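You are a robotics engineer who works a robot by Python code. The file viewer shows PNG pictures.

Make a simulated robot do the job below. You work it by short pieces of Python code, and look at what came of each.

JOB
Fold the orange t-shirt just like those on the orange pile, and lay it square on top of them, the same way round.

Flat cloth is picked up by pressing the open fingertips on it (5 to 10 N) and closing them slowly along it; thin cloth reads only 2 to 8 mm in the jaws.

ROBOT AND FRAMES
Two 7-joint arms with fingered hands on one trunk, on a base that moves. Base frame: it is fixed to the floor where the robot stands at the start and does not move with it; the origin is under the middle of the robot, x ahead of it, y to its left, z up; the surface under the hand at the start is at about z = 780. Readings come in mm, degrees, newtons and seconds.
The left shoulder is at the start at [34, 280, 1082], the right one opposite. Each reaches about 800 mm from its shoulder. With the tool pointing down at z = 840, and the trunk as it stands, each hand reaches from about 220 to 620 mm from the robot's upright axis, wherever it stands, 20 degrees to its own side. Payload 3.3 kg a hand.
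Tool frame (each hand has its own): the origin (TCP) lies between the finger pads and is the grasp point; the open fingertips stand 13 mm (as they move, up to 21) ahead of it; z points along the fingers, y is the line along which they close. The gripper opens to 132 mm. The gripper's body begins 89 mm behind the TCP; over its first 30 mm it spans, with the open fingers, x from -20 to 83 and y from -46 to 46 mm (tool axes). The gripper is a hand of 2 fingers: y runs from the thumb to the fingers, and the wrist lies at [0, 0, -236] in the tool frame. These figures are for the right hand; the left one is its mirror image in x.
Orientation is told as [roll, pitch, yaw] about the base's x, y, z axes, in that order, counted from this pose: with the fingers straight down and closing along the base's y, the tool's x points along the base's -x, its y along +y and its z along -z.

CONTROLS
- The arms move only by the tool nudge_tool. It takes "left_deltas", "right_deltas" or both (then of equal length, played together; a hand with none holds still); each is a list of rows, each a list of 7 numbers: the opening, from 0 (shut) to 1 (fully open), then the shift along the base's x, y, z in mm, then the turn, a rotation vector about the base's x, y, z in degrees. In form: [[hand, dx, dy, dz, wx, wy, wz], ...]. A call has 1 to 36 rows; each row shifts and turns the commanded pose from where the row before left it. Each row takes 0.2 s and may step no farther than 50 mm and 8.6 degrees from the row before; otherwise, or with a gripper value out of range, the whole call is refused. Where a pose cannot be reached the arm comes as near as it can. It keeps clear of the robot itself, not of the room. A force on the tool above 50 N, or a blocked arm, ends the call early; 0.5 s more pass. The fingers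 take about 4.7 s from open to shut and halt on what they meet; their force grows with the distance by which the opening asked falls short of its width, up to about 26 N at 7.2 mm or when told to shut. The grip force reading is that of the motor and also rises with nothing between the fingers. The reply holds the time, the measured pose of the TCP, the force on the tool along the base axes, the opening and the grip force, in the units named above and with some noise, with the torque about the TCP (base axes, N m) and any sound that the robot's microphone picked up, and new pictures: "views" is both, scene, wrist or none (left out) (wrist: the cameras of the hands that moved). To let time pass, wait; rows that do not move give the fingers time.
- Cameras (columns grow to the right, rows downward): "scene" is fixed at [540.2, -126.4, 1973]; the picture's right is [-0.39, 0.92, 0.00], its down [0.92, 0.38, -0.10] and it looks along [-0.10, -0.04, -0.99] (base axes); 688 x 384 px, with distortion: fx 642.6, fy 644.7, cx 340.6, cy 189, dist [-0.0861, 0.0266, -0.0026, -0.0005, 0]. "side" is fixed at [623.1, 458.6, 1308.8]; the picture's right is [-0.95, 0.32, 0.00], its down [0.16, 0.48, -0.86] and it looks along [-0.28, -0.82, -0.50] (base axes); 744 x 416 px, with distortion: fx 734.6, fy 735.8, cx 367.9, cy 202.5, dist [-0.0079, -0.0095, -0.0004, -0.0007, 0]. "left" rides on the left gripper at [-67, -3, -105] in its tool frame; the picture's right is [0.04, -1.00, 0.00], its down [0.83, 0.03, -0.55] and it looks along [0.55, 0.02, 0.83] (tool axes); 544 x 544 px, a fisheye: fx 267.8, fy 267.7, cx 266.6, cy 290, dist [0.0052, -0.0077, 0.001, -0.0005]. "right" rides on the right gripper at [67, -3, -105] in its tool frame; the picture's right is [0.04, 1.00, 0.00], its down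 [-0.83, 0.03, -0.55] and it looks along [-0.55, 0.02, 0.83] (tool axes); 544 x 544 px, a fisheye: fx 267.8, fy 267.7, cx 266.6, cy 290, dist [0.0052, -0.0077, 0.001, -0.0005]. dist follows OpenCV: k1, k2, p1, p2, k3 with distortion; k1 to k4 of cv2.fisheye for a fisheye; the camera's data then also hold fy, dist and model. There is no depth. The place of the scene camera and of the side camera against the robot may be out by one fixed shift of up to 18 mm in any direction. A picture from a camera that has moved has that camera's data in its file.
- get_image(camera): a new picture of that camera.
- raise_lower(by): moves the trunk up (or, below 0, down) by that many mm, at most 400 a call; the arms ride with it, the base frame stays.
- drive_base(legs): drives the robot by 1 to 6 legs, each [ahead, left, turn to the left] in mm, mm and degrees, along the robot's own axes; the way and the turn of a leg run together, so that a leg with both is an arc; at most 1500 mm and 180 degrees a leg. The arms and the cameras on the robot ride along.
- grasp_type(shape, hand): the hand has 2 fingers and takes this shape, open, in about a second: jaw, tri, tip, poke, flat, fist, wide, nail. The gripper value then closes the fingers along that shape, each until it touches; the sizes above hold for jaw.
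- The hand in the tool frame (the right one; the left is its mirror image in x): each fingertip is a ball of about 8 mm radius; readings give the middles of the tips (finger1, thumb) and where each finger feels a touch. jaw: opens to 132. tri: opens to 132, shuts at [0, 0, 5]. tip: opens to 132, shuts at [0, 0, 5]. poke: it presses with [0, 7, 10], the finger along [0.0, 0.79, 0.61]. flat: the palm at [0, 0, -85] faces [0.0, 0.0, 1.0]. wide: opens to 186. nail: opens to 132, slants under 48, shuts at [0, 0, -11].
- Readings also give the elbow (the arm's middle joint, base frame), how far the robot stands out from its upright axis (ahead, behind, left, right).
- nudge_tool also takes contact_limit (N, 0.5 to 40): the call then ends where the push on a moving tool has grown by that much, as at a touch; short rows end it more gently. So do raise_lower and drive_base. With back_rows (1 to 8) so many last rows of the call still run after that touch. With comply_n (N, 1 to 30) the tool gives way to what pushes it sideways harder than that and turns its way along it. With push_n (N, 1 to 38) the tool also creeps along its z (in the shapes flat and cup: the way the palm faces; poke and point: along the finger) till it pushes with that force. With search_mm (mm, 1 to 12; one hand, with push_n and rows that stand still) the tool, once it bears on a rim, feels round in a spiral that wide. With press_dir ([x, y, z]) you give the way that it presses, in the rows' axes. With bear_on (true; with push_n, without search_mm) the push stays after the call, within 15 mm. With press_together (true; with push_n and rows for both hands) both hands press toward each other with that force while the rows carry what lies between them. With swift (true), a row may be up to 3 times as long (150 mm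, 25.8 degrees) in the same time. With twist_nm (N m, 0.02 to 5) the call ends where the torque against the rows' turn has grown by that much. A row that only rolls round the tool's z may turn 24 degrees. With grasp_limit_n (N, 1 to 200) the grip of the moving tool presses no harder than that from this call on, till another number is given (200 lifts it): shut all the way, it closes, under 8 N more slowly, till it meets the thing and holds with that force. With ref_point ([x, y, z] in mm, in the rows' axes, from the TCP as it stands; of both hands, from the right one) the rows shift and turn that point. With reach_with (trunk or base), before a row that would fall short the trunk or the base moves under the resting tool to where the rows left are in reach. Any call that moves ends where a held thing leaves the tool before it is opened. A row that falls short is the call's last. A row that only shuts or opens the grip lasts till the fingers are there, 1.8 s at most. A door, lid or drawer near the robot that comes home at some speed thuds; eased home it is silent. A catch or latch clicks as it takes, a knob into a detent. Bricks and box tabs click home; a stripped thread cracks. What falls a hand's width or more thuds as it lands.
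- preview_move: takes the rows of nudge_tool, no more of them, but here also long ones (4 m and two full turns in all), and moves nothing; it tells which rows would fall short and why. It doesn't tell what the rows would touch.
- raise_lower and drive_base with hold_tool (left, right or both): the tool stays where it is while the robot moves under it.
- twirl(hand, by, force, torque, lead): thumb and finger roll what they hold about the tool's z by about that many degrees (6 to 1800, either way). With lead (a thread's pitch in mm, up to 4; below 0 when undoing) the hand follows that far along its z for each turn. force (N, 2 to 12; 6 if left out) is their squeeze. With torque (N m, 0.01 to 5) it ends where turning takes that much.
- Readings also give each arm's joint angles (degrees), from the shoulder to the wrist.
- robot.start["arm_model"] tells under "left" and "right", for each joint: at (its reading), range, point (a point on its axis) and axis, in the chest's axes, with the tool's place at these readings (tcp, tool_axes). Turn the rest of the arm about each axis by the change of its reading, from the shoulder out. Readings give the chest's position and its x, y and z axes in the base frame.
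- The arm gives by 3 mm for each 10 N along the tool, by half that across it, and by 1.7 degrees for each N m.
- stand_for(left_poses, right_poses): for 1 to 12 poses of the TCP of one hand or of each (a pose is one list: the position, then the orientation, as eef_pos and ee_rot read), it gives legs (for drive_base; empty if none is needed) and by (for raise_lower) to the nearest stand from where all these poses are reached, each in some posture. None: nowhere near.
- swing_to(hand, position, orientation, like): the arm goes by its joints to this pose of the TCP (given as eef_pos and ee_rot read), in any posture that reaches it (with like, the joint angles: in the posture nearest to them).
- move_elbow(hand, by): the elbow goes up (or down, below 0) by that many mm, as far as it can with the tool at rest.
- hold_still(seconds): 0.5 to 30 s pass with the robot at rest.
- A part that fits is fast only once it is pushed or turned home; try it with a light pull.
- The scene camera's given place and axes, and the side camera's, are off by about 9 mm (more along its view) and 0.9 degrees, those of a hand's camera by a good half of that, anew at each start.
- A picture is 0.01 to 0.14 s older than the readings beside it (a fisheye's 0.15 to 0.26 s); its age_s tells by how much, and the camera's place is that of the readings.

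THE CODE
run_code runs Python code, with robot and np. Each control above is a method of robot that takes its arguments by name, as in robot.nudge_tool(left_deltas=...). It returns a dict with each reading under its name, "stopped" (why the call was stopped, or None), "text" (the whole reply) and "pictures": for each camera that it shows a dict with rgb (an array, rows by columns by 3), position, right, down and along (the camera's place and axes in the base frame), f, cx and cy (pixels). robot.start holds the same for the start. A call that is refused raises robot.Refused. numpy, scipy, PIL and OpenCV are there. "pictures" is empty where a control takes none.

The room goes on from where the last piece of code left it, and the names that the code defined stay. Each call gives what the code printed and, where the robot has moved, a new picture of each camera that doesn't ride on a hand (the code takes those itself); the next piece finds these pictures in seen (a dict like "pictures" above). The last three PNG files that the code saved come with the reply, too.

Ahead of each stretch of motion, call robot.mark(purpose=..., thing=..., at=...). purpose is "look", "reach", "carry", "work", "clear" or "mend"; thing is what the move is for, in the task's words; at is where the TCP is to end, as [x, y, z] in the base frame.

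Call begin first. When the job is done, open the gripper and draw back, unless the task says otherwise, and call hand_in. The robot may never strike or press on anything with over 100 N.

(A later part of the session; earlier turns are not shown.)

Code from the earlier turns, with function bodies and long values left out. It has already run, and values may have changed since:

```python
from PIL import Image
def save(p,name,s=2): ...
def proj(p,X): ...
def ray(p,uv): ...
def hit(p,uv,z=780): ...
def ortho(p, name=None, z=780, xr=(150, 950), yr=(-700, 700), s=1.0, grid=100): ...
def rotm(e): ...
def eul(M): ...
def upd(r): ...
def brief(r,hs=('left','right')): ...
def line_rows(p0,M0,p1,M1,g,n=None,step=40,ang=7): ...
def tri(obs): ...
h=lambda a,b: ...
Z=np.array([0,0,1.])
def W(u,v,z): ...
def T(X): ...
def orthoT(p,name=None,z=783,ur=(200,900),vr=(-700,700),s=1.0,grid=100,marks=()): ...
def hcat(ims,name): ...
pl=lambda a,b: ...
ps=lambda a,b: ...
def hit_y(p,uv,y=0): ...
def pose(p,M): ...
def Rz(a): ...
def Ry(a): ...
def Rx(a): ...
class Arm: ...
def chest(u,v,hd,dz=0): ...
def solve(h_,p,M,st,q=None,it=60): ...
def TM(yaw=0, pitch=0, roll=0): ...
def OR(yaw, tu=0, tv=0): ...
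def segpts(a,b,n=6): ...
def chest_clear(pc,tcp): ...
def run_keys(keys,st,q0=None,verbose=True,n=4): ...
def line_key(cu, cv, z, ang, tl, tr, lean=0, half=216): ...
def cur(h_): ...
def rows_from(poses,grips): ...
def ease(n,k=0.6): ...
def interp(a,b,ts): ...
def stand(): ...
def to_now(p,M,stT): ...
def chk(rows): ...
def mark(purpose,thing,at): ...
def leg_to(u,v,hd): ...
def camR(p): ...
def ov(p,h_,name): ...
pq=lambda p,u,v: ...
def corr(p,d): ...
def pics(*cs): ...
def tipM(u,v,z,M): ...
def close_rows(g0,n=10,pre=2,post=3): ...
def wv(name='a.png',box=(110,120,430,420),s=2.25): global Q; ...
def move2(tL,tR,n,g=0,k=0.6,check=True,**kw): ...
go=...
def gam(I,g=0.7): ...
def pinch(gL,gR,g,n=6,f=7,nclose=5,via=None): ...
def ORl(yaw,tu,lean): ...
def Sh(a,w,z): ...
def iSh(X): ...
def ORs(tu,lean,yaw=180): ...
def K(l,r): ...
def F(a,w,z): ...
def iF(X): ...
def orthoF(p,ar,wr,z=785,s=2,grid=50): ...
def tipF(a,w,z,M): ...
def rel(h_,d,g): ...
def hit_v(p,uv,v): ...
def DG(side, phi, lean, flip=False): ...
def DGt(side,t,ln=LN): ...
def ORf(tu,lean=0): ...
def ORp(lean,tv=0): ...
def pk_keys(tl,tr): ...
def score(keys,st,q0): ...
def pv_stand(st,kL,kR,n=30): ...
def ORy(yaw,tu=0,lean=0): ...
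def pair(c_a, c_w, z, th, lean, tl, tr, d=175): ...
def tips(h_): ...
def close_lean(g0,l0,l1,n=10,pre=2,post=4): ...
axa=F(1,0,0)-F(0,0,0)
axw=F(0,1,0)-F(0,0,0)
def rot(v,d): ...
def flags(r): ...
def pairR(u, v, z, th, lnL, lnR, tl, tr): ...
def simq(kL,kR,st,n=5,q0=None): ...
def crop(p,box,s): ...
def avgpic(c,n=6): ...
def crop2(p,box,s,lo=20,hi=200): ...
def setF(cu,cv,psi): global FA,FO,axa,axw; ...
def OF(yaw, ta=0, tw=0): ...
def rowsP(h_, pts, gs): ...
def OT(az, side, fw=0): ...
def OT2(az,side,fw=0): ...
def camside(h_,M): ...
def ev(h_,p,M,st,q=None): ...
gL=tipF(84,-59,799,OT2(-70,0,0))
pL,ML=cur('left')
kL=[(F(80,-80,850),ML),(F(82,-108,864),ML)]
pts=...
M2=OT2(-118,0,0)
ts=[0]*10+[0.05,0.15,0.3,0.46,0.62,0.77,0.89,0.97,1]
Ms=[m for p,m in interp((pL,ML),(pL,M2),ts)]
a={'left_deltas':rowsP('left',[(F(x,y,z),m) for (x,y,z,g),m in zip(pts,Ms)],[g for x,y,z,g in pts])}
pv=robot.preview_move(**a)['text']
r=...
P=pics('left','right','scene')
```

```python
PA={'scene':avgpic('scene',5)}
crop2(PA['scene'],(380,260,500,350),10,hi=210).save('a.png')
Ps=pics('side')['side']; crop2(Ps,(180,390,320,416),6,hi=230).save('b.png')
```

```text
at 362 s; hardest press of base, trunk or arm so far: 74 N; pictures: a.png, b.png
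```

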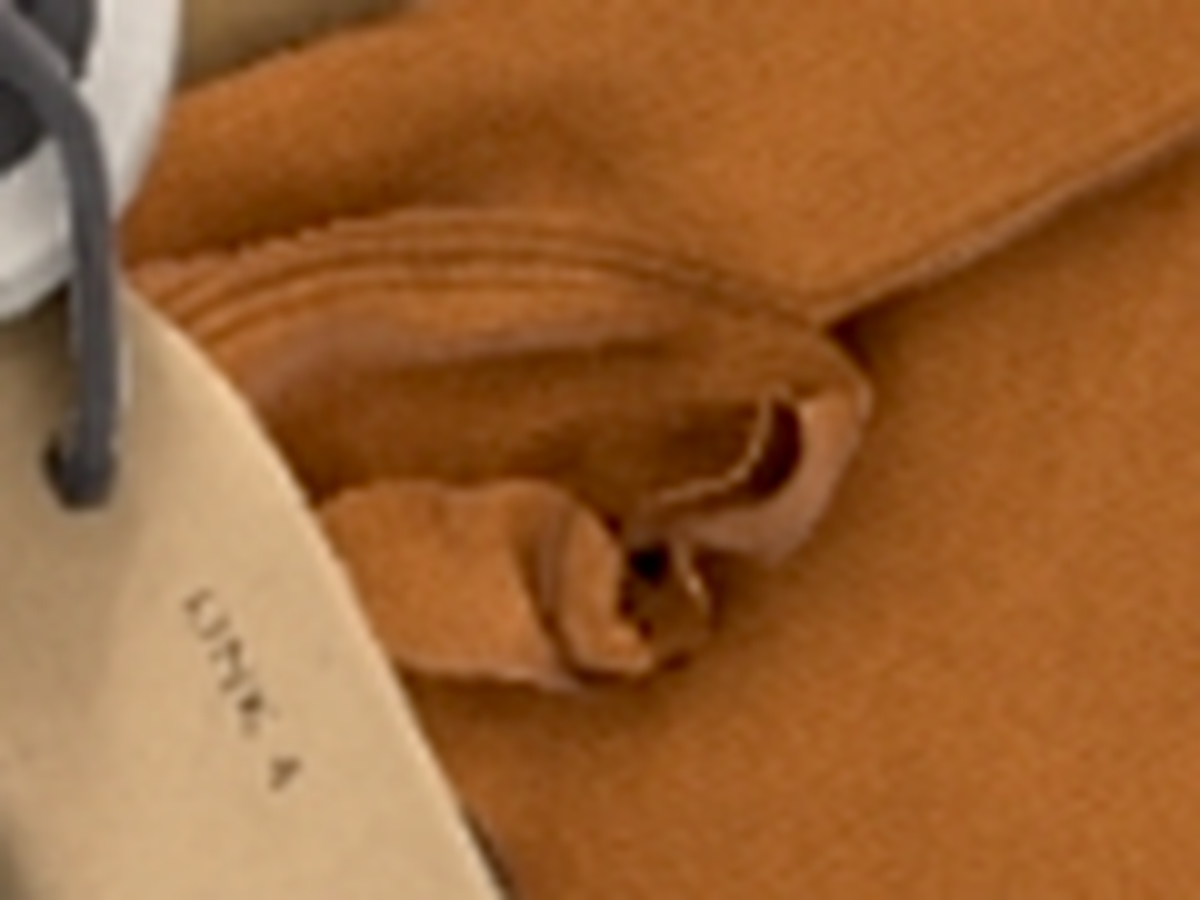

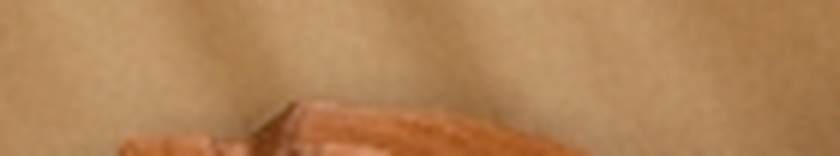

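```python
Mb=OT2(-40,18,0)
kR=[tipF(410,40,862,OT2(-36,22,0)),tipF(398,-50,845,Mb),tipF(396,-58,803,Mb),tipF(398,-25,801,Mb),tipF(401,8,801,Mb),tipF(406,35,820,OT2(-36,22,0)),tipF(418,120,840,OT2(-26,30,0)),tipF(424,182,822,OT2(-20,35,0))]
simq([],kR,stand(),n=2)
mark('mend','orange t-shirt',kR[4][0])
gs=[0.3]*22+[0.23]*8
r=go(None,kR,30,g=gs,s=[0,0.17,0.33,0.45,0.55,0.65,0.73,0.86,1],k=0.25); flags(r)
P=pics('left','right','scene')
hcat([orthoF(P[c],(250,550),(-170,240),z=786,s=2,grid=50) for c in ['scene','right']],'a.png')
```

```text
r 1 [ 120.   27. -116.   97.  -55.    9.   36.] 0 0 elb [ 485. -268. 1189.]
r 2 [ 124.   32. -117.  120.  -58.    2.   55.] 0 0 elb [ 476. -296. 1201.]
r 3 [ 118.   32. -119.  121.  -56.   -5.   55.] 0 0 elb [ 487. -291. 1175.]
r 4 [ 116.   29. -119.  112.  -55.   -2.   50.] 0 0 elb [ 492. -276. 1169.]
r 5 [ 114.   26. -118.  102.  -54.    1.   45.] 0 0 elb [ 495. -259. 1164.]
r 6 [ 115.   28. -117.   98.  -52.    3.   37.] 0 0 elb [ 494. -267. 1166.]
r 7 [ 111.   24. -118.   75.  -42.   15.   15.] 0 0 elb [ 499. -245. 1149.]
r 8 [ 102.   13. -120.   45.  -35.   31.    1.] 0 0 elb [ 502. -190. 1106.]
t 368.6 stopped None
left [427.3 407.1 838. ] [ -0.3  -0.1 -18.2] F [0.2, 0.0, 0.2] w 33.0 gf 0.0 q [ 122.    7. -130.   78.  -60.   34. -156.]
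right [726.3 201.9 826. ] [  0.2 -35.1  79.6] F [-0.3, 0.0, -0.2] w 29.9 gf 0.1 q [ 103.   15. -121.   50.  -34.   29.    3.]
['hardest press of base, trunk or arm so far: 74 N', 'stops so far: 1']
at 369 s; hardest press of base, trunk or arm so far: 74 N; pictures: scene, side, a.png
```

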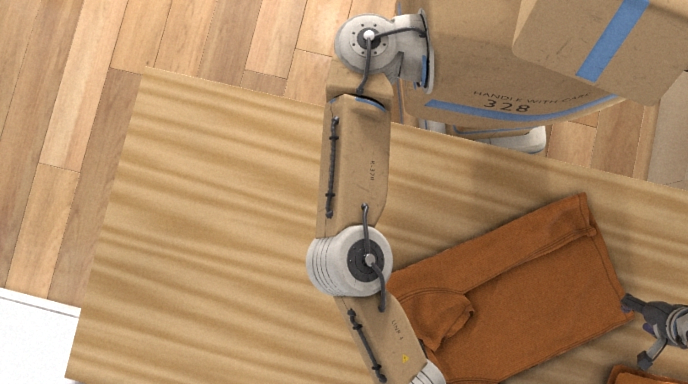

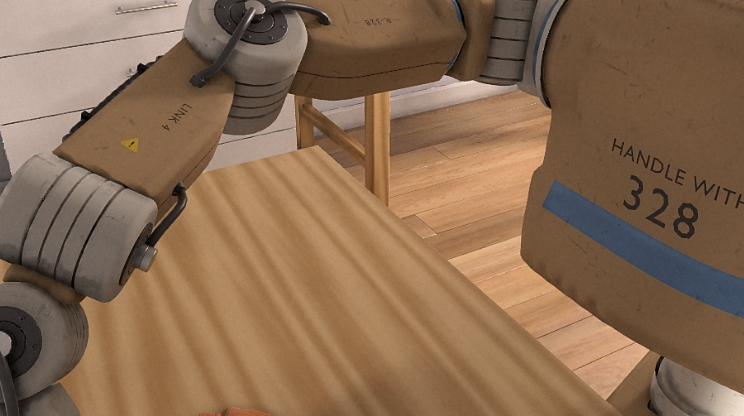

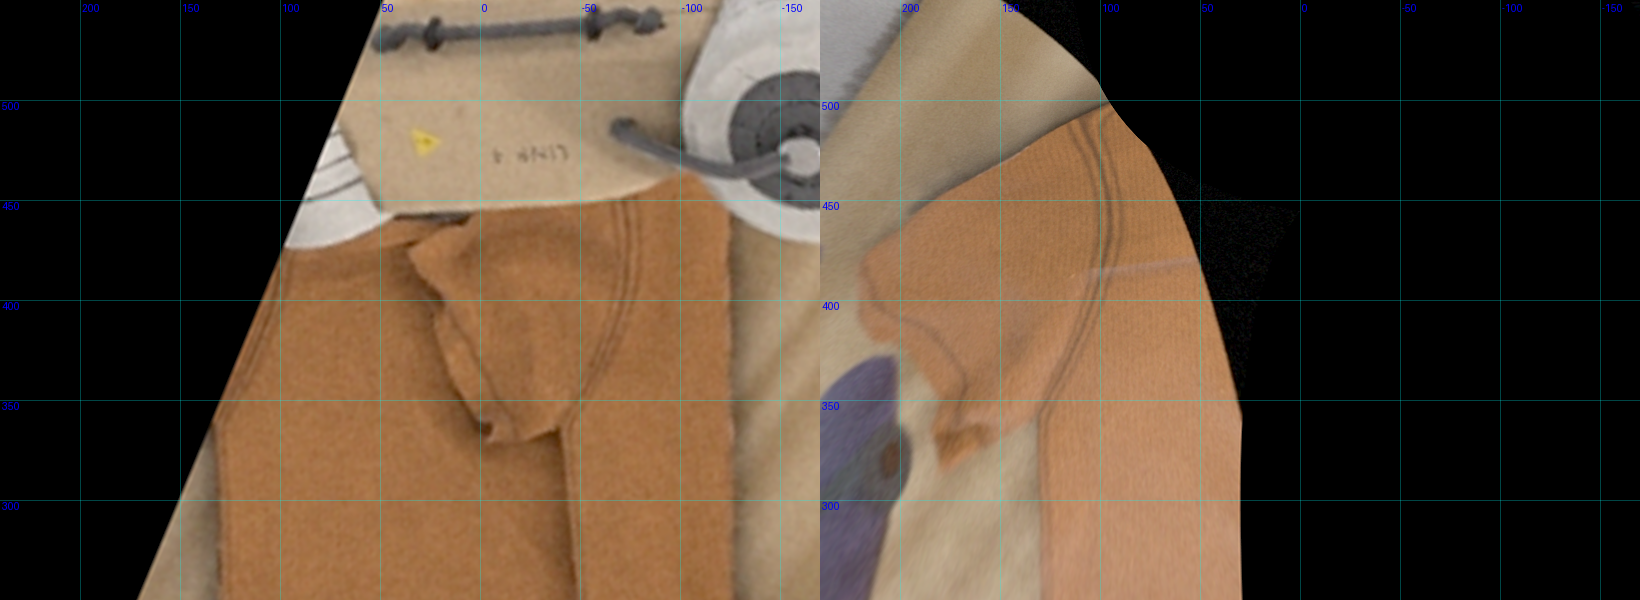

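```python
gL=tipF(76,110.5,795,OT2(-118,0,0)); gR=tipF(425,185,795,OT2(-20,35,0))
mark('reach','orange t-shirt',gL[0])
r=go([gL],[gR],5,g=(0.225,0.235),k=0.8)
a={'left_deltas':close_rows(0.225,5,pre=5,post=3),'right_deltas':close_rows(0.235,5,pre=5,post=3)}
r=upd(robot.nudge_tool(**a,push_n=7,press_dir=[0,0,-1])); brief(r); flags(r); print(tips('left'),tips('right'))
wv('a.png',box=(100,100,440,420),s=2.2)
```

```text
t 370.1 stopped None
left [430.8 402.7 799.9] [ -0.3  -0.1 -18.2] F [0.2, 0.1, 0.2] w 29.8 gf 0.1 q [ 117.    6. -131.   77.  -57.   30. -155.]
right [728.7 203.9 799.3] [  0.2 -35.1  79.6] F [-0.2, 0.5, 0.1] w 29.9 gf 0.0 q [  99.   14. -122.   46.  -32.   29.    2.]
t 374.4 stopped None
left [431.3 402.2 792.3] [ -0.1   0.1 -18.8] F [-0.2, -1.3, 7.3] w 12.9 gf 25.7 q [ 116.    5. -131.   76.  -56.   30. -155.]
right [729.7 203.6 792.9] [ -0.1 -35.4  79.7] F [1.0, 0.4, 7.1] w 11.6 gf 26.2 q [  98.   14. -122.   45.  -31.   29.    1.]
['right_touch: [-, [4.8, -9.2, 12.2]]', 'hardest press of base, trunk or arm so far: 74 N', 'stops so far: 1']
[array([ 74.5, 115.8, 789.9]), array([ 80.5, 102. , 790.5])] [array([420.9, 180.2, 791. ]), array([435.2, 188.5, 791.7])]
at 374 s; hardest press of base, trunk or arm so far: 74 N; pictures: scene, side, a.png
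```

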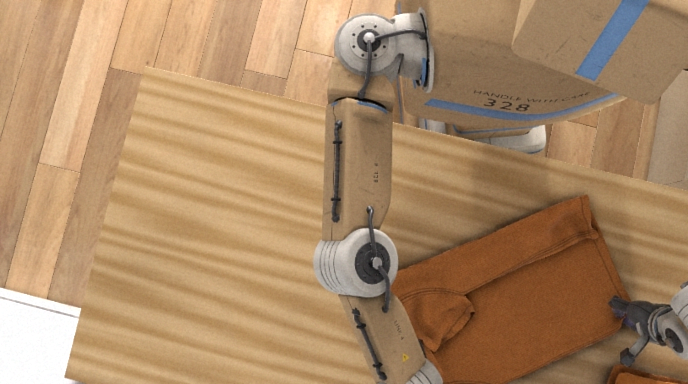

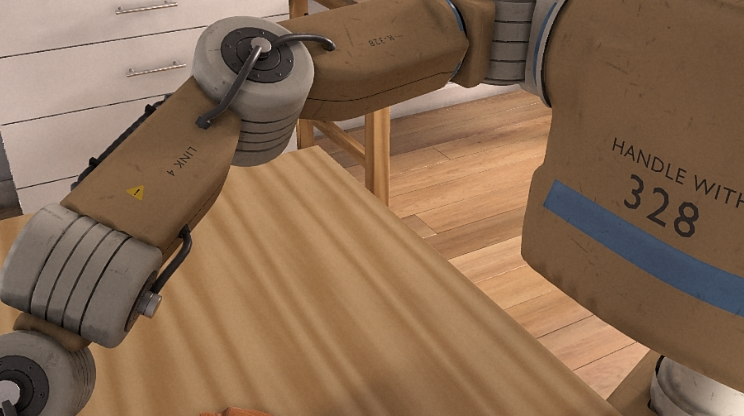

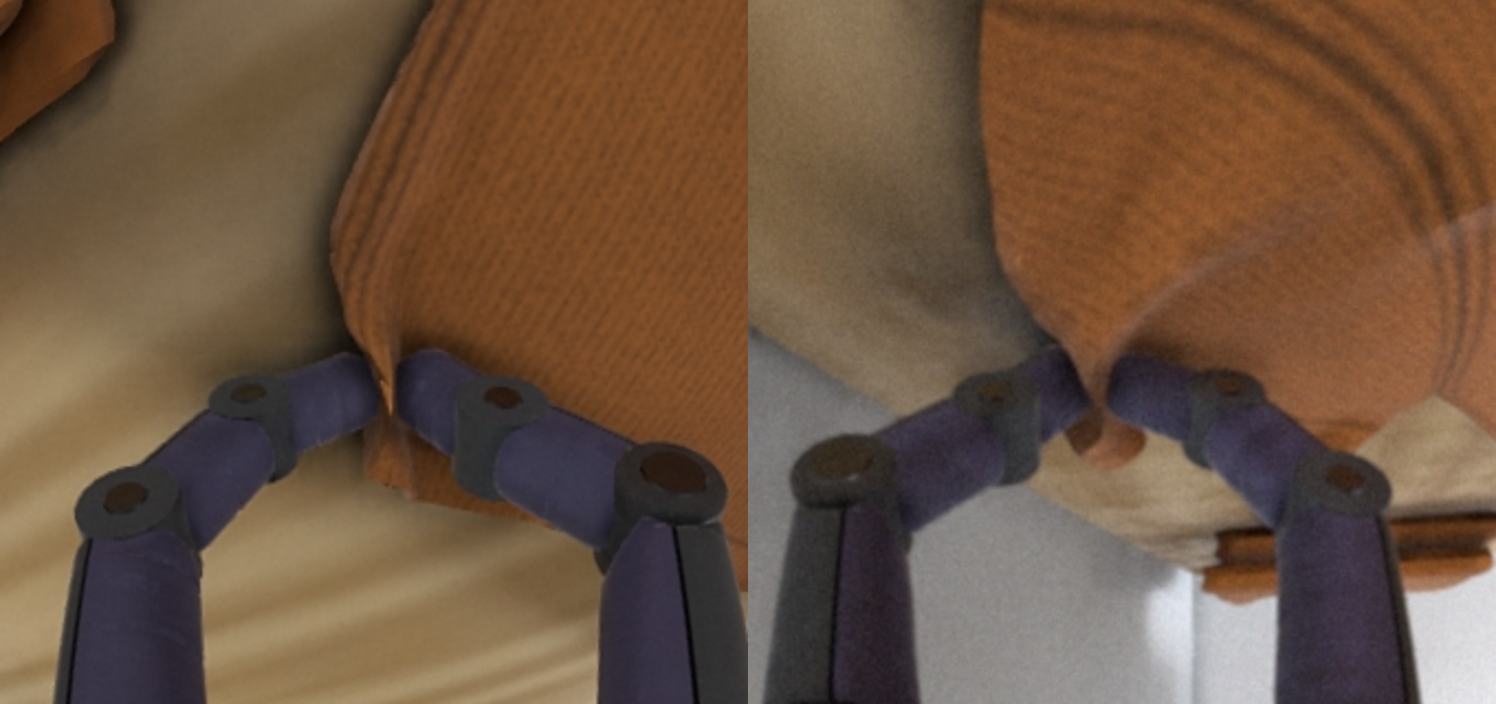

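```python
kL=[(F(77,100,812),OT2(-118,0,-2)),(F(76,80,826),OT2(-122,0,-7)),(F(75,58,828),OT2(-126,0,-12)),(F(74,42,820),OT2(-130,0,-17)),(F(73,32,808),OT2(-132,0,-20))]
kR=[(F(426,165,832),OT2(-26,33,0)),(F(424,118,866),OT2(-36,30,0)),(F(422,60,874),OT2(-48,26,0)),(F(420,5,858),OT2(-60,22,0)),(F(419,-30,830),OT2(-68,20,0))]
simq(kL,kR,stand(),n=2)
mark('work','orange t-shirt',kR[-1][0])
r=go(kL,kR,16,g=0,s=[0,0.2,0.4,0.6,0.8,1],k=0.6); flags(r)
P=pics('left','right','scene')
hcat([orthoF(P[c],(20,550),(-170,150),z=788,s=1.6,grid=50) for c in ['scene','left','right']],'a.png')
hcat([gam(Image.fromarray(P['left']['rgb']).resize((760,760),Image.BICUBIC)),gam(Image.fromarray(P['right']['rgb']).resize((760,760),Image.BICUBIC))],'b.png')
```

```text
l 1 [ 118.    6. -128.   80.  -60.   28. -153.] 0 0 elb [ 294.  387. 1185.]
l 2 [ 122.    6. -126.   91.  -61.   22. -149.] 0 0 elb [ 286.  384. 1205.]
l 3 [ 125.    5. -125.  101.  -61.   15. -143.] 0 0 elb [ 282.  376. 1218.]
l 4 [ 126.    3. -125.  109.  -62.    8. -138.] 0 0 elb [ 284.  363. 1221.]
l 5 [ 125.    0. -125.  113.  -62.    3. -134.] 0 0 elb [ 290.  352. 1216.]
r 1 [ 105.   17. -117.   56.  -40.   21.    8.] 0 0 elb [ 503. -209. 1121.]
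r 2 [ 112.   24. -112.   78.  -50.    8.   24.] 0 0 elb [ 498. -247. 1155.]
r 3 [ 117.   27. -111.   95.  -59.    1.   46.] 0 0 elb [ 490. -266. 1178.]
r 4 [ 122.   26. -117.  109.  -61.   -1.   70.] 0 0 elb [ 481. -265. 1200.]
r 5 [ 123.   25. -121.  116.  -60.   -4.   85.] 0 0 elb [ 481. -257. 1202.]
t 378.7 stopped None
left [372.4 350.2 805.3] [ 19.9  -0.1 -32. ] F [0.0, 0.2, 0.5] w 11.1 gf 26.0 q [ 125.    0. -124.  114.  -63.    2. -132.]
right [571.3  60.1 826.7] [  0.  -19.4  31.4] F [-0.1, 0.4, -0.2] w 7.0 gf 11.8 q [ 116.   28. -110.  116.  -70.   -6.   83.]
['hardest press of base, trunk or arm so far: 74 N', 'stops so far: 1']
at 379 s; hardest press of base, trunk or arm so far: 74 N; pictures: scene, side, a.png, b.png
```

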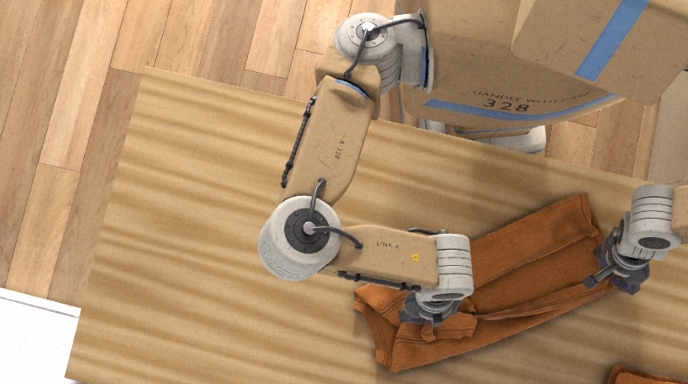

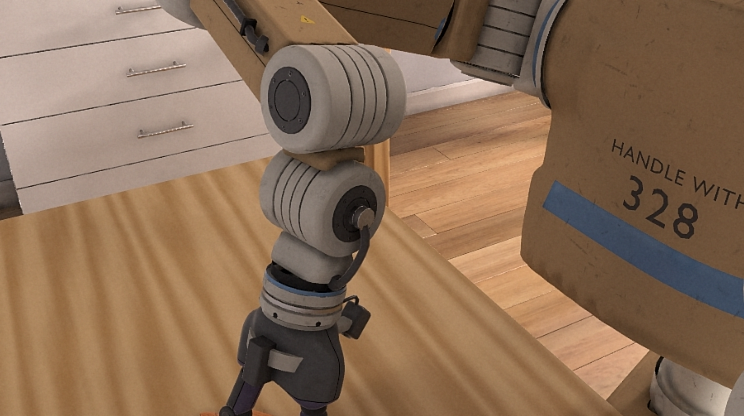

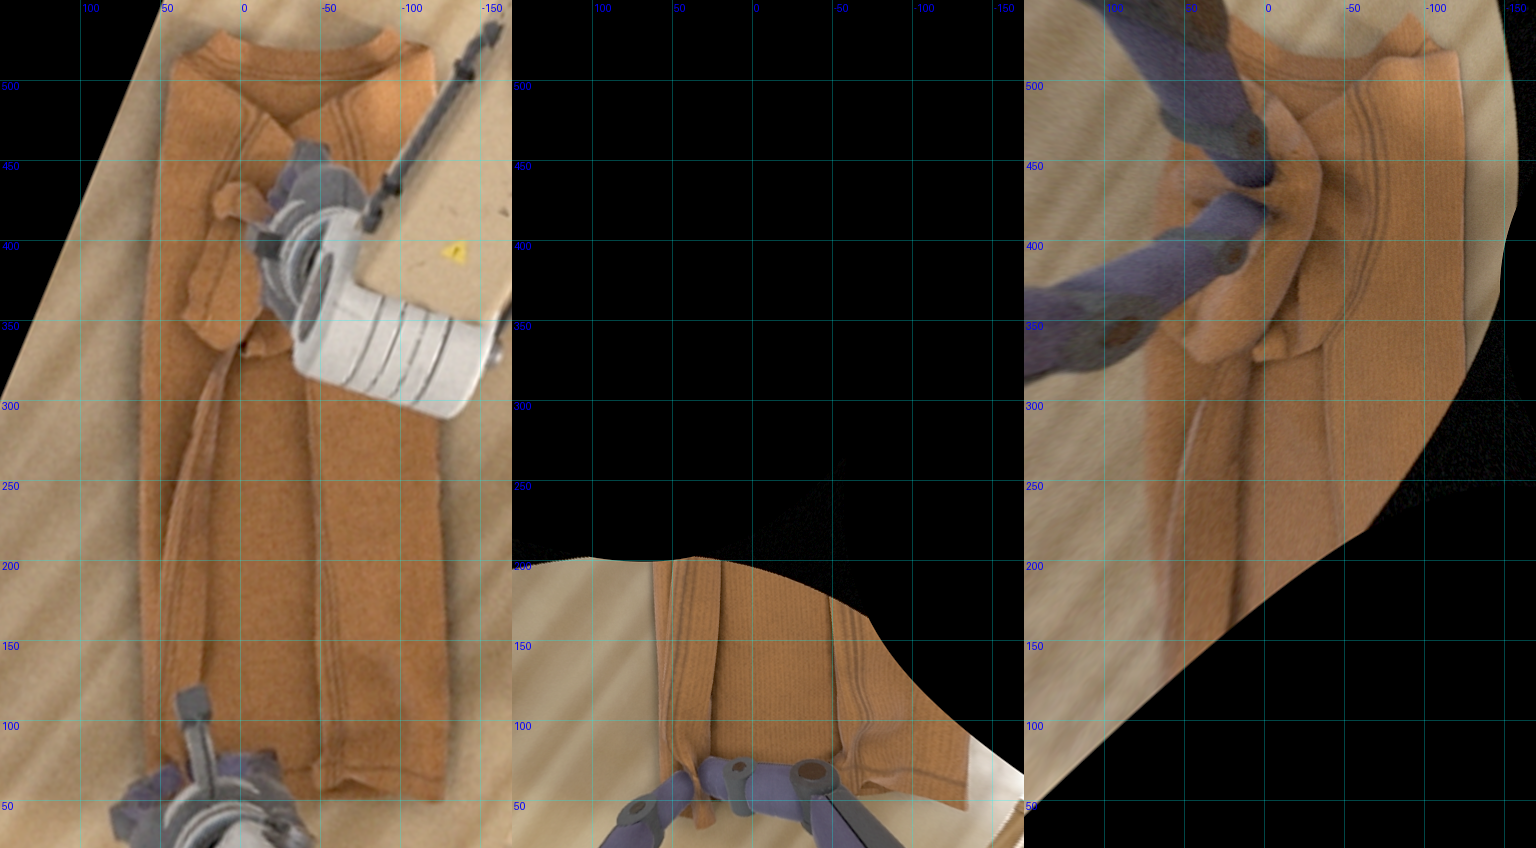

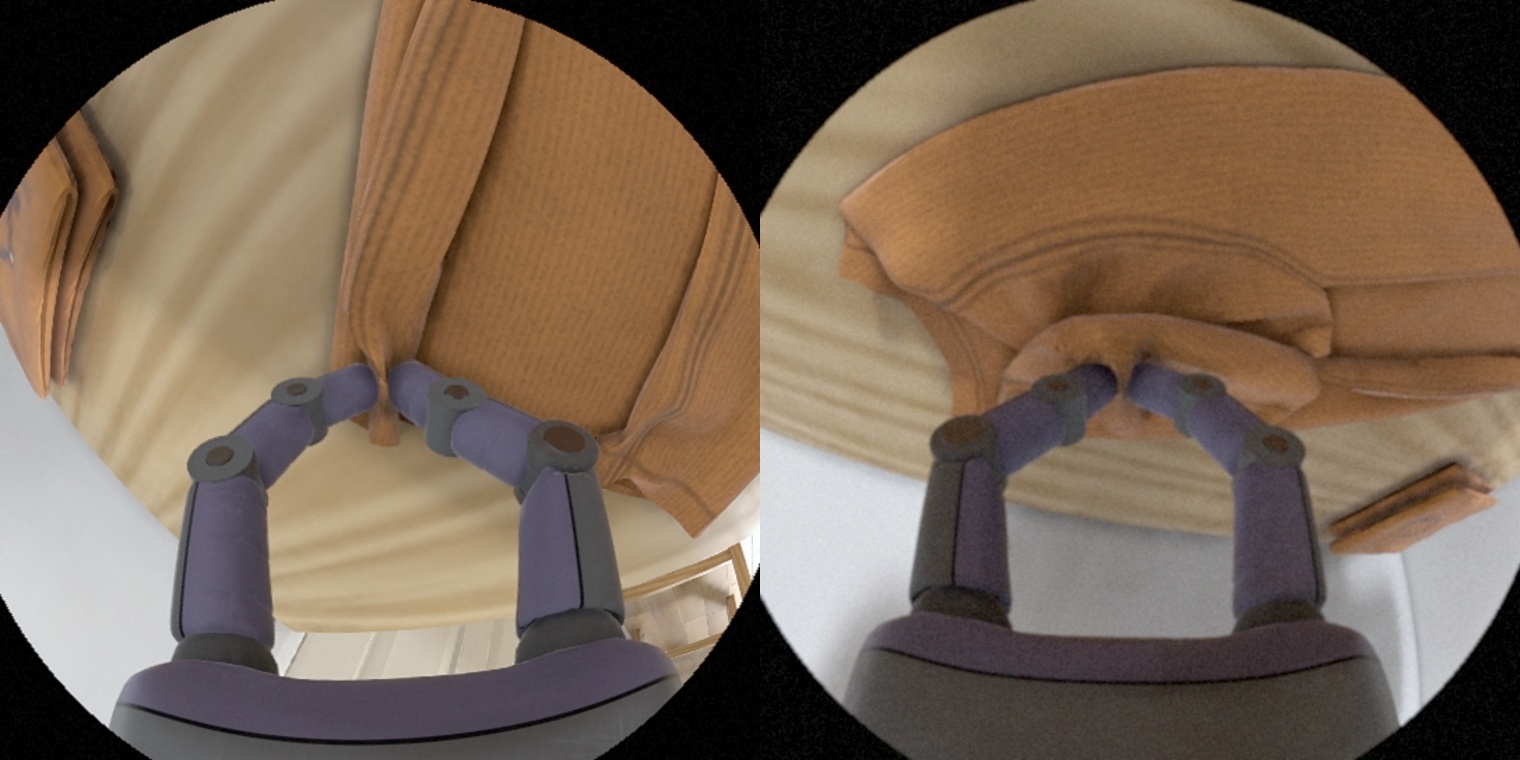

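```python
kR=[(F(426,-5,850),OT2(-62,24,0)),(F(434,30,868),OT2(-55,28,0))]
r=go(None,kR,6,g=0,k=0.8); flags(r)
P=pics('left','right','scene')
hcat([orthoF(P[c],(20,550),(-170,150),z=788,s=1.6,grid=50) for c in ['scene','right']]+[gam(Image.fromarray(P['right']['rgb']).resize((760,760),Image.BICUBIC))],'a.png')
```

```text
t 380.5 stopped None
left [372.4 350.1 805.3] [ 19.9  -0.1 -32. ] F [0.0, 0.2, 0.6] w 11.1 gf 26.2 q [ 125.    0. -124.  114.  -63.    2. -132.]
right [625.3  91.5 868.4] [  0.  -28.3  44.8] F [-0.3, 0.6, 0.1] w 7.0 gf 11.4 q [ 118.   34. -109.  109.  -64.   -8.   58.]
['hardest press of base, trunk or arm so far: 74 N', 'stops so far: 1']
at 381 s; hardest press of base, trunk or arm so far: 74 N; pictures: scene, side, a.png
```

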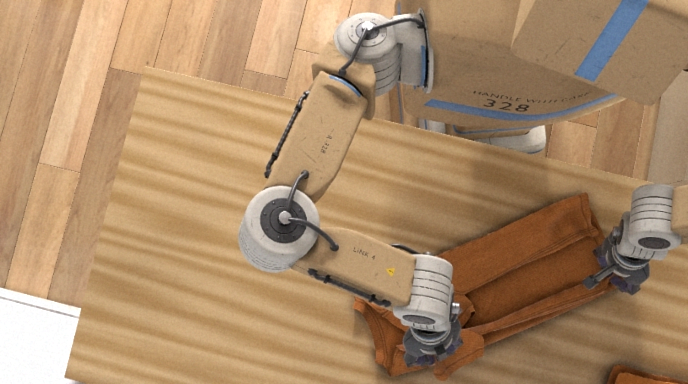

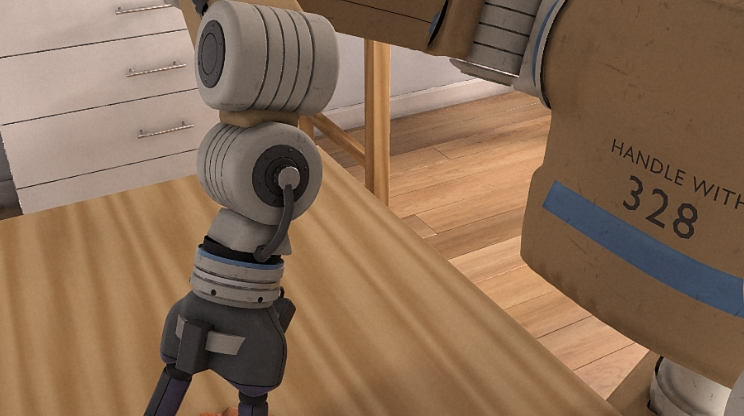

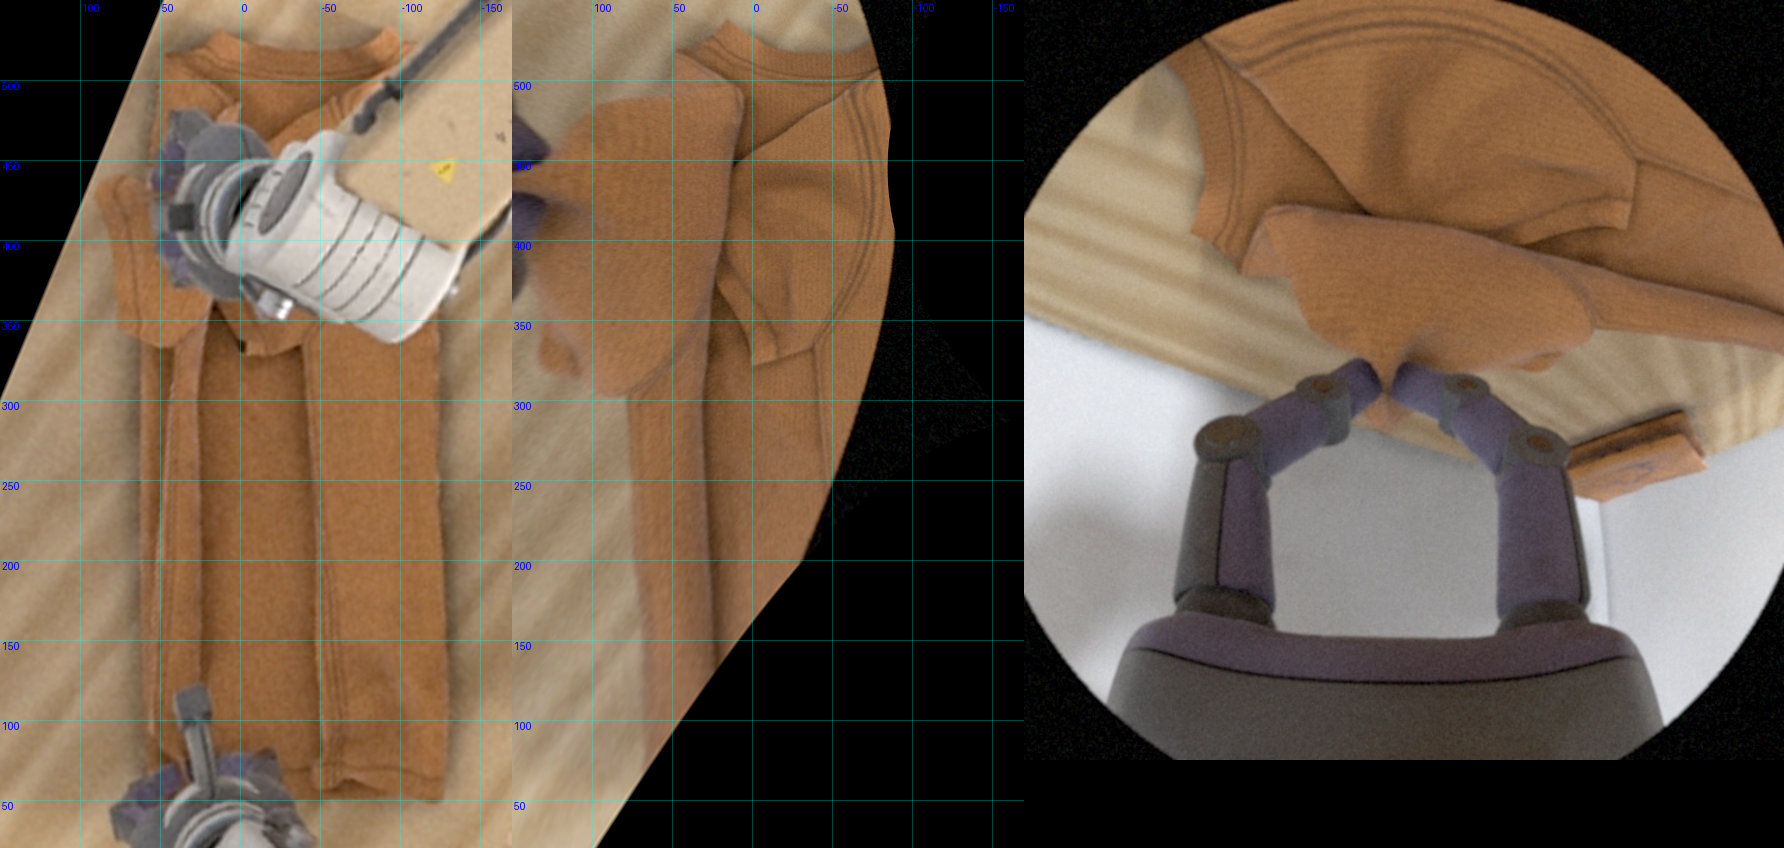

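```python
kR=[(F(432,80,870),OT2(-45,31,0)),(F(430,120,852),OT2(-35,33,0)),(F(429,146,830),OT2(-30,34,0))]
r=go(None,kR,8,g=0,k=0.7); flags(r)
P=pics('left','right','scene')
hcat([orthoF(P[c],(20,550),(-170,150),z=788,s=1.6,grid=50) for c in ['scene','right']]+[gam(Image.fromarray(P['right']['rgb']).resize((760,760),Image.BICUBIC))],'a.png')
```

```text
t 382.9 stopped None
left [372.4 350.1 805.3] [ 19.9  -0.2 -32. ] F [0.3, 0.0, 0.5] w 11.1 gf 25.8 q [ 125.    0. -124.  114.  -63.    2. -132.]
right [704.4 177.  830.2] [ -0.1 -34.   69.5] F [-0.6, 0.2, 0.0] w 6.3 gf 12.0 q [ 106.   24. -114.   71.  -41.   10.   13.]
['hardest press of base, trunk or arm so far: 74 N', 'stops so far: 1']
at 383 s; hardest press of base, trunk or arm so far: 74 N; pictures: scene, side, a.png
```

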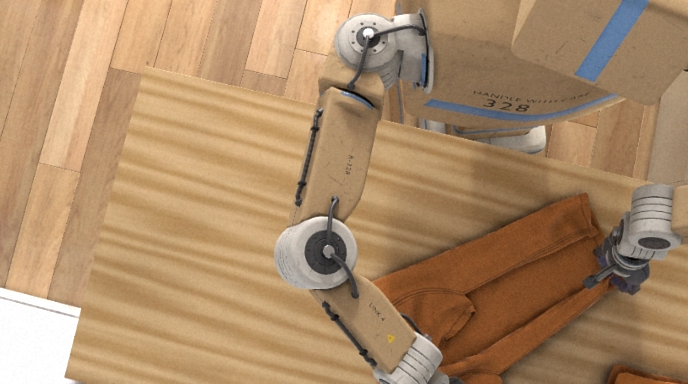

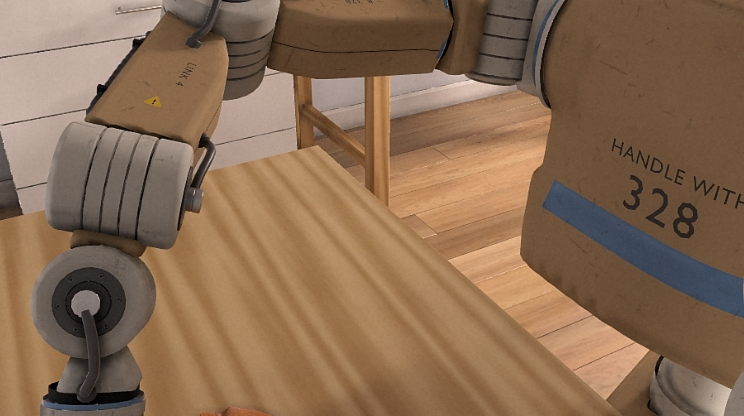

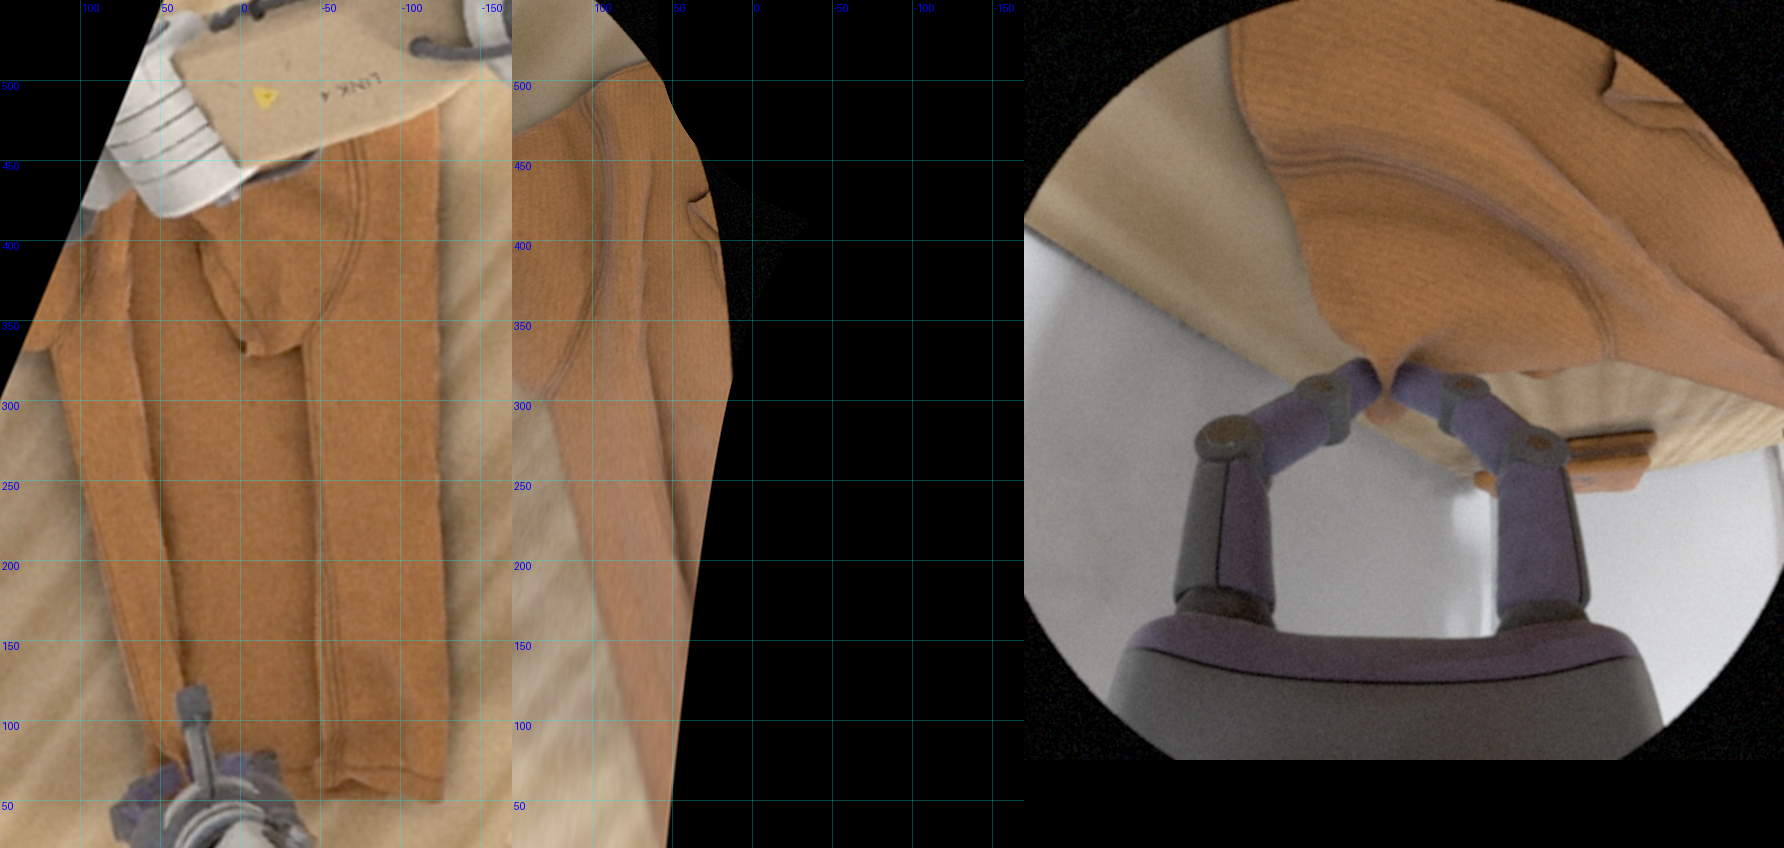

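```python
kR=[(F(434,112,846),OT2(-36,34,0)),(F(440,65,856),OT2(-46,33,0)),(F(443,20,846),OT2(-56,32,0)),(F(444,-14,826),OT2(-62,32,0))]
simq([],kR,stand(),n=2)
r=go(None,kR,11,g=0,k=0.7); flags(r)
P=pics('left','right','scene')
hcat([orthoF(P[c],(20,550),(-170,150),z=788,s=1.6,grid=50) for c in ['scene','right']]+[gam(Image.fromarray(P['right']['rgb']).resize((760,760),Image.BICUBIC))],'a.png')
```

```text
r 1 [ 108.   30. -111.   84.  -45.    2.   22.] 0 0 elb [ 500. -277. 1136.]
r 2 [ 112.   36. -110.  101.  -53.   -8.   39.] 0 0 elb [ 492. -304. 1150.]
r 3 [ 114.   37. -112.  114.  -59.  -16.   59.] 0 0 elb [ 488. -311. 1158.]
r 4 [ 116.   36. -117.  123.  -60.  -23.   73.] 0 0 elb [ 487. -307. 1164.]
t 385.7 stopped None
left [372.5 350.1 805.3] [ 19.9  -0.1 -32. ] F [0.1, 0.0, 0.4] w 11.1 gf 25.9 q [ 125.    0. -124.  114.  -63.    2. -132.]
right [600.6  53.9 826.2] [ -0.2 -32.1  37.8] F [-0.3, 0.7, -0.2] w 5.3 gf 11.8 q [ 114.   37. -113.  124.  -64.  -24.   74.]
['hardest press of base, trunk or arm so far: 74 N', 'stops so far: 1']
at 386 s; hardest press of base, trunk or arm so far: 74 N; pictures: scene, side, a.png
```

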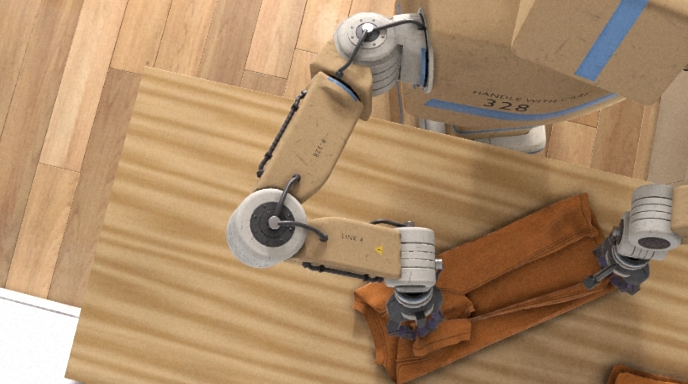

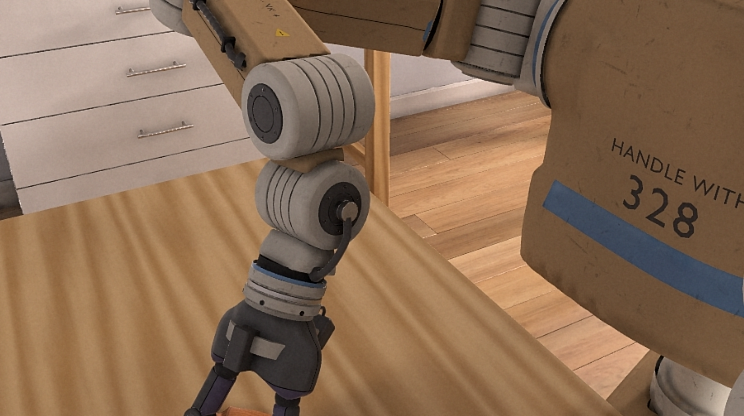

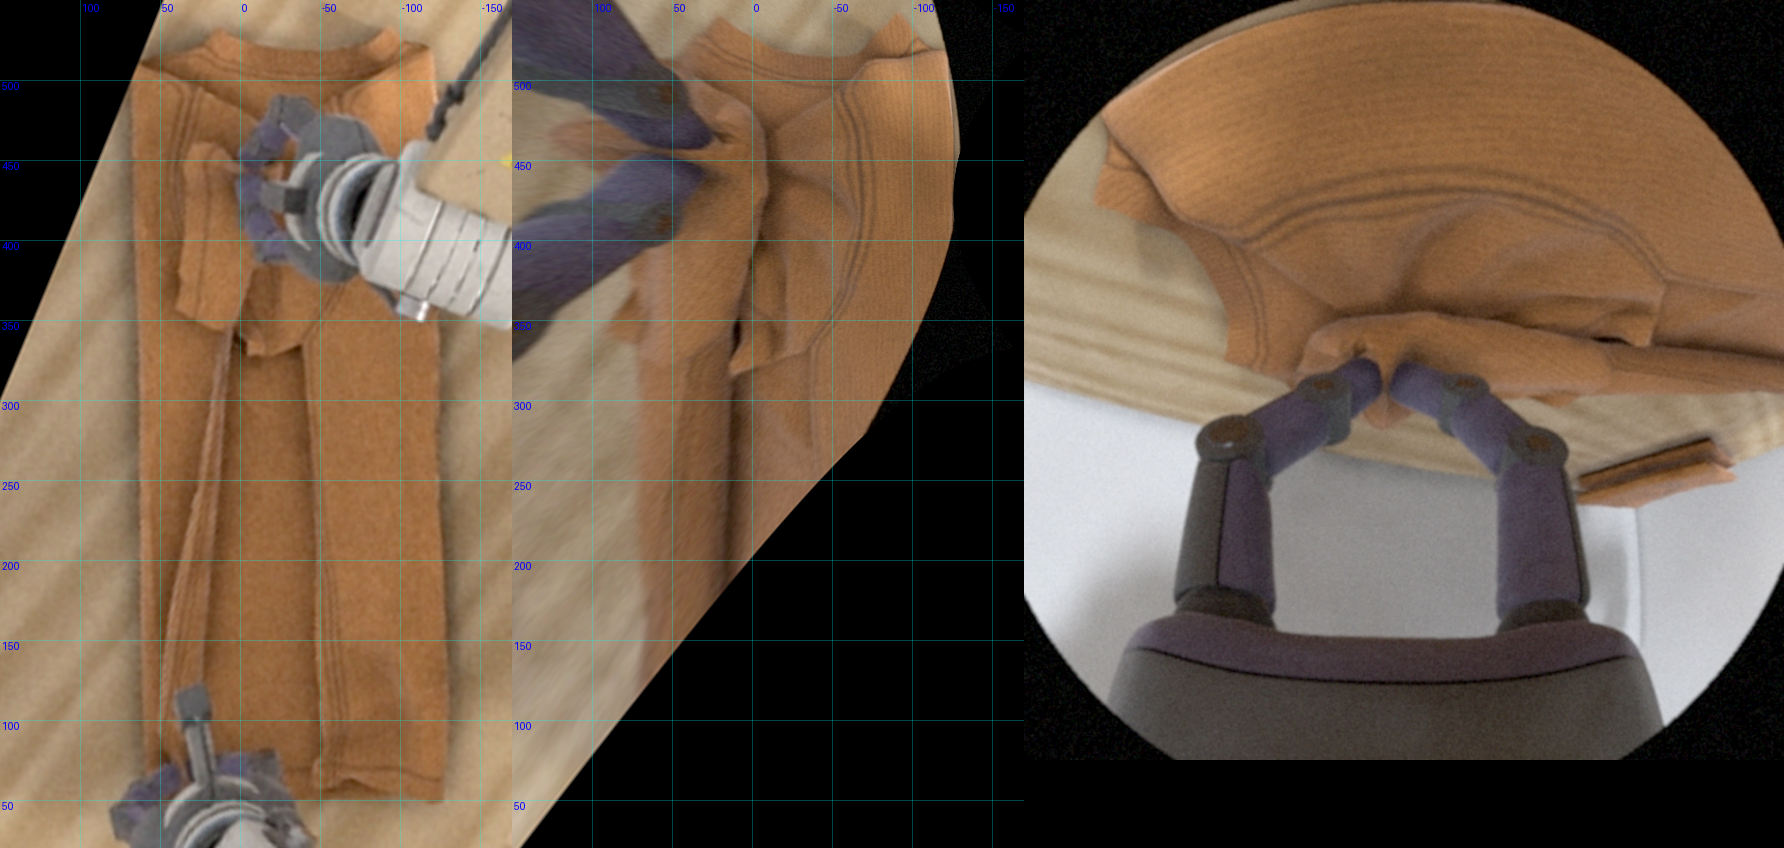

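```python
pL,ML=cur('left'); pR,MR=cur('right')
M1=OT2(-135,0,0); M2=OT2(-135,0,8)
Mb=OT2(-55,24,0)
def seqrows(h_,keys):
    # keys: (pose, grip, rows to get there)
    pts=[];gs=[];c=cur(h_)
    for pose,g,n in keys:
        pts+=interp(c,pose,np.linspace(0,1,n+1)[1:]); gs+=[g]*n; c=pose
    return rows_from([cur(h_)]+pts,gs)
KL=[((pL,ML),0.2,3),(tipF(74,40,806,M1),0.2,4),(tipF(78,44,800,M2),0.2,3),(tipF(78,44,800,M2),0.2,2),(tipF(78,10,800,M2),0.2,3),(tipF(78,-22,801,M2),0.2,3),(tipF(78,-32,815,M2),0.2,1),(tipF(84,-32,840,M2),0.2,1),(tipF(95,-25,858,M2),0.2,1),(tipF(100,-20,864,M2),0.2,1)]
KR=[((pR,MR),0.3,3),(tipF(440,-10,840,MR),0.42,2),(tipF(418,25,848,Mb),0.42,2),(tipF(408,56,832,Mb),0.42,2),(tipF(406,58,803,Mb),0.42,3),(tipF(406,25,804,Mb),0.42,2),(tipF(408,-15,809,Mb),0.42,2),(tipF(410,-52,810,Mb),0.42,2),(tipF(412,-72,822,Mb),0.42,1),(tipF(420,-78,848,Mb),0.42,1),(tipF(430,-78,866,Mb),0.42,1),(tipF(434,-78,872,Mb),0.42,1)]
a={'left_deltas':seqrows('left',KL),'right_deltas':seqrows('right',KR)}; print([len(v) for v in a.values()],[chk(v) for v in a.values()])
simq([k[0] for k in KL],[k[0] for k in KR],stand(),n=1)
pv=robot.preview_move(**a)['text']; print(pv.split('\n')[0])
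```

```text
[22, 22] ['max step 25.7 mm 5.0 deg', 'max step 27.9 mm 5.3 deg']
l 1 [ 124.    0. -125.  113.  -62.    3. -133.] 0 0 elb [ 291.  352. 1214.]
l 2 [ 122.   10. -127.   98.  -55.   24. -157.] 0 0 elb [ 280.  400. 1204.]
l 3 [ 121.    8. -131.   88.  -51.   35. -163.] 0 0 elb [ 286.  396. 1194.]
l 4 [ 121.    8. -132.   88.  -50.   35. -162.] 0 0 elb [ 286.  395. 1195.]
l 5 [ 121.   10. -128.   98.  -51.   30. -157.] 0 0 elb [ 280.  404. 1199.]
l 6 [ 121.   12. -124.  105.  -53.   26. -151.] 0 0 elb [ 277.  410. 1200.]
l 7 [ 123.   13. -121.  108.  -54.   27. -149.] 0 0 elb [ 272.  411. 1208.]
l 8 [ 126.   12. -120.  107.  -55.   31. -148.] 0 0 elb [ 265.  406. 1224.]
l 9 [ 129.   10. -120.  103.  -55.   35. -149.] 0 0 elb [ 264.  394. 1234.]
l 10 [ 130.    9. -121.  101.  -54.   37. -150.] 0 0 elb [ 264.  388. 1238.]
r 1 [ 115.   36. -116.  123.  -61.  -23.   73.] 0 0 elb [ 488. -307. 1161.]
r 2 [ 120.   34. -118.  123.  -60.  -20.   75.] 0 0 elb [ 483. -303. 1180.]
r 3 [ 120.   27. -117.  106.  -58.   -2.   62.] 0 0 elb [ 485. -266. 1190.]
r 4 [ 117.   21. -118.   96.  -56.   -1.   59.] 0 0 elb [ 491. -236. 1177.]
r 5 [ 113.   21. -119.   95.  -54.   -5.   58.] 0 0 elb [ 497. -231. 1158.]
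r 6 [ 114.   25. -118.  105.  -55.   -9.   62.] 0 0 elb [ 495. -251. 1163.]
r 7 [ 117.   29. -118.  117.  -57.  -12.   68.] 0 0 elb [ 491. -274. 1172.]
r 8 [ 119.   32. -119.  127.  -59.  -15.   74.] 0 0 elb [ 486. -291. 1178.]
r 9 [ 123.   34. -120.  132.  -60.  -14.   77.] 0 0 elb [ 479. -302. 1191.]
r 10 [ 128.   36. -120.  134.  -60.   -9.   77.] 0 0 elb [ 465. -318. 1211.]
r 11 [ 132.   38. -120.  134.  -60.   -5.   75.] 0 0 elb [ 455. -331. 1221.]
r 12 [ 134.   39. -121.  134.  -60.   -4.   74.] 0 0 elb [ 451. -336. 1224.]
every row is in reach
at 386 s; hardest press of base, trunk or arm so far: 74 N; pictures: scene, side
```

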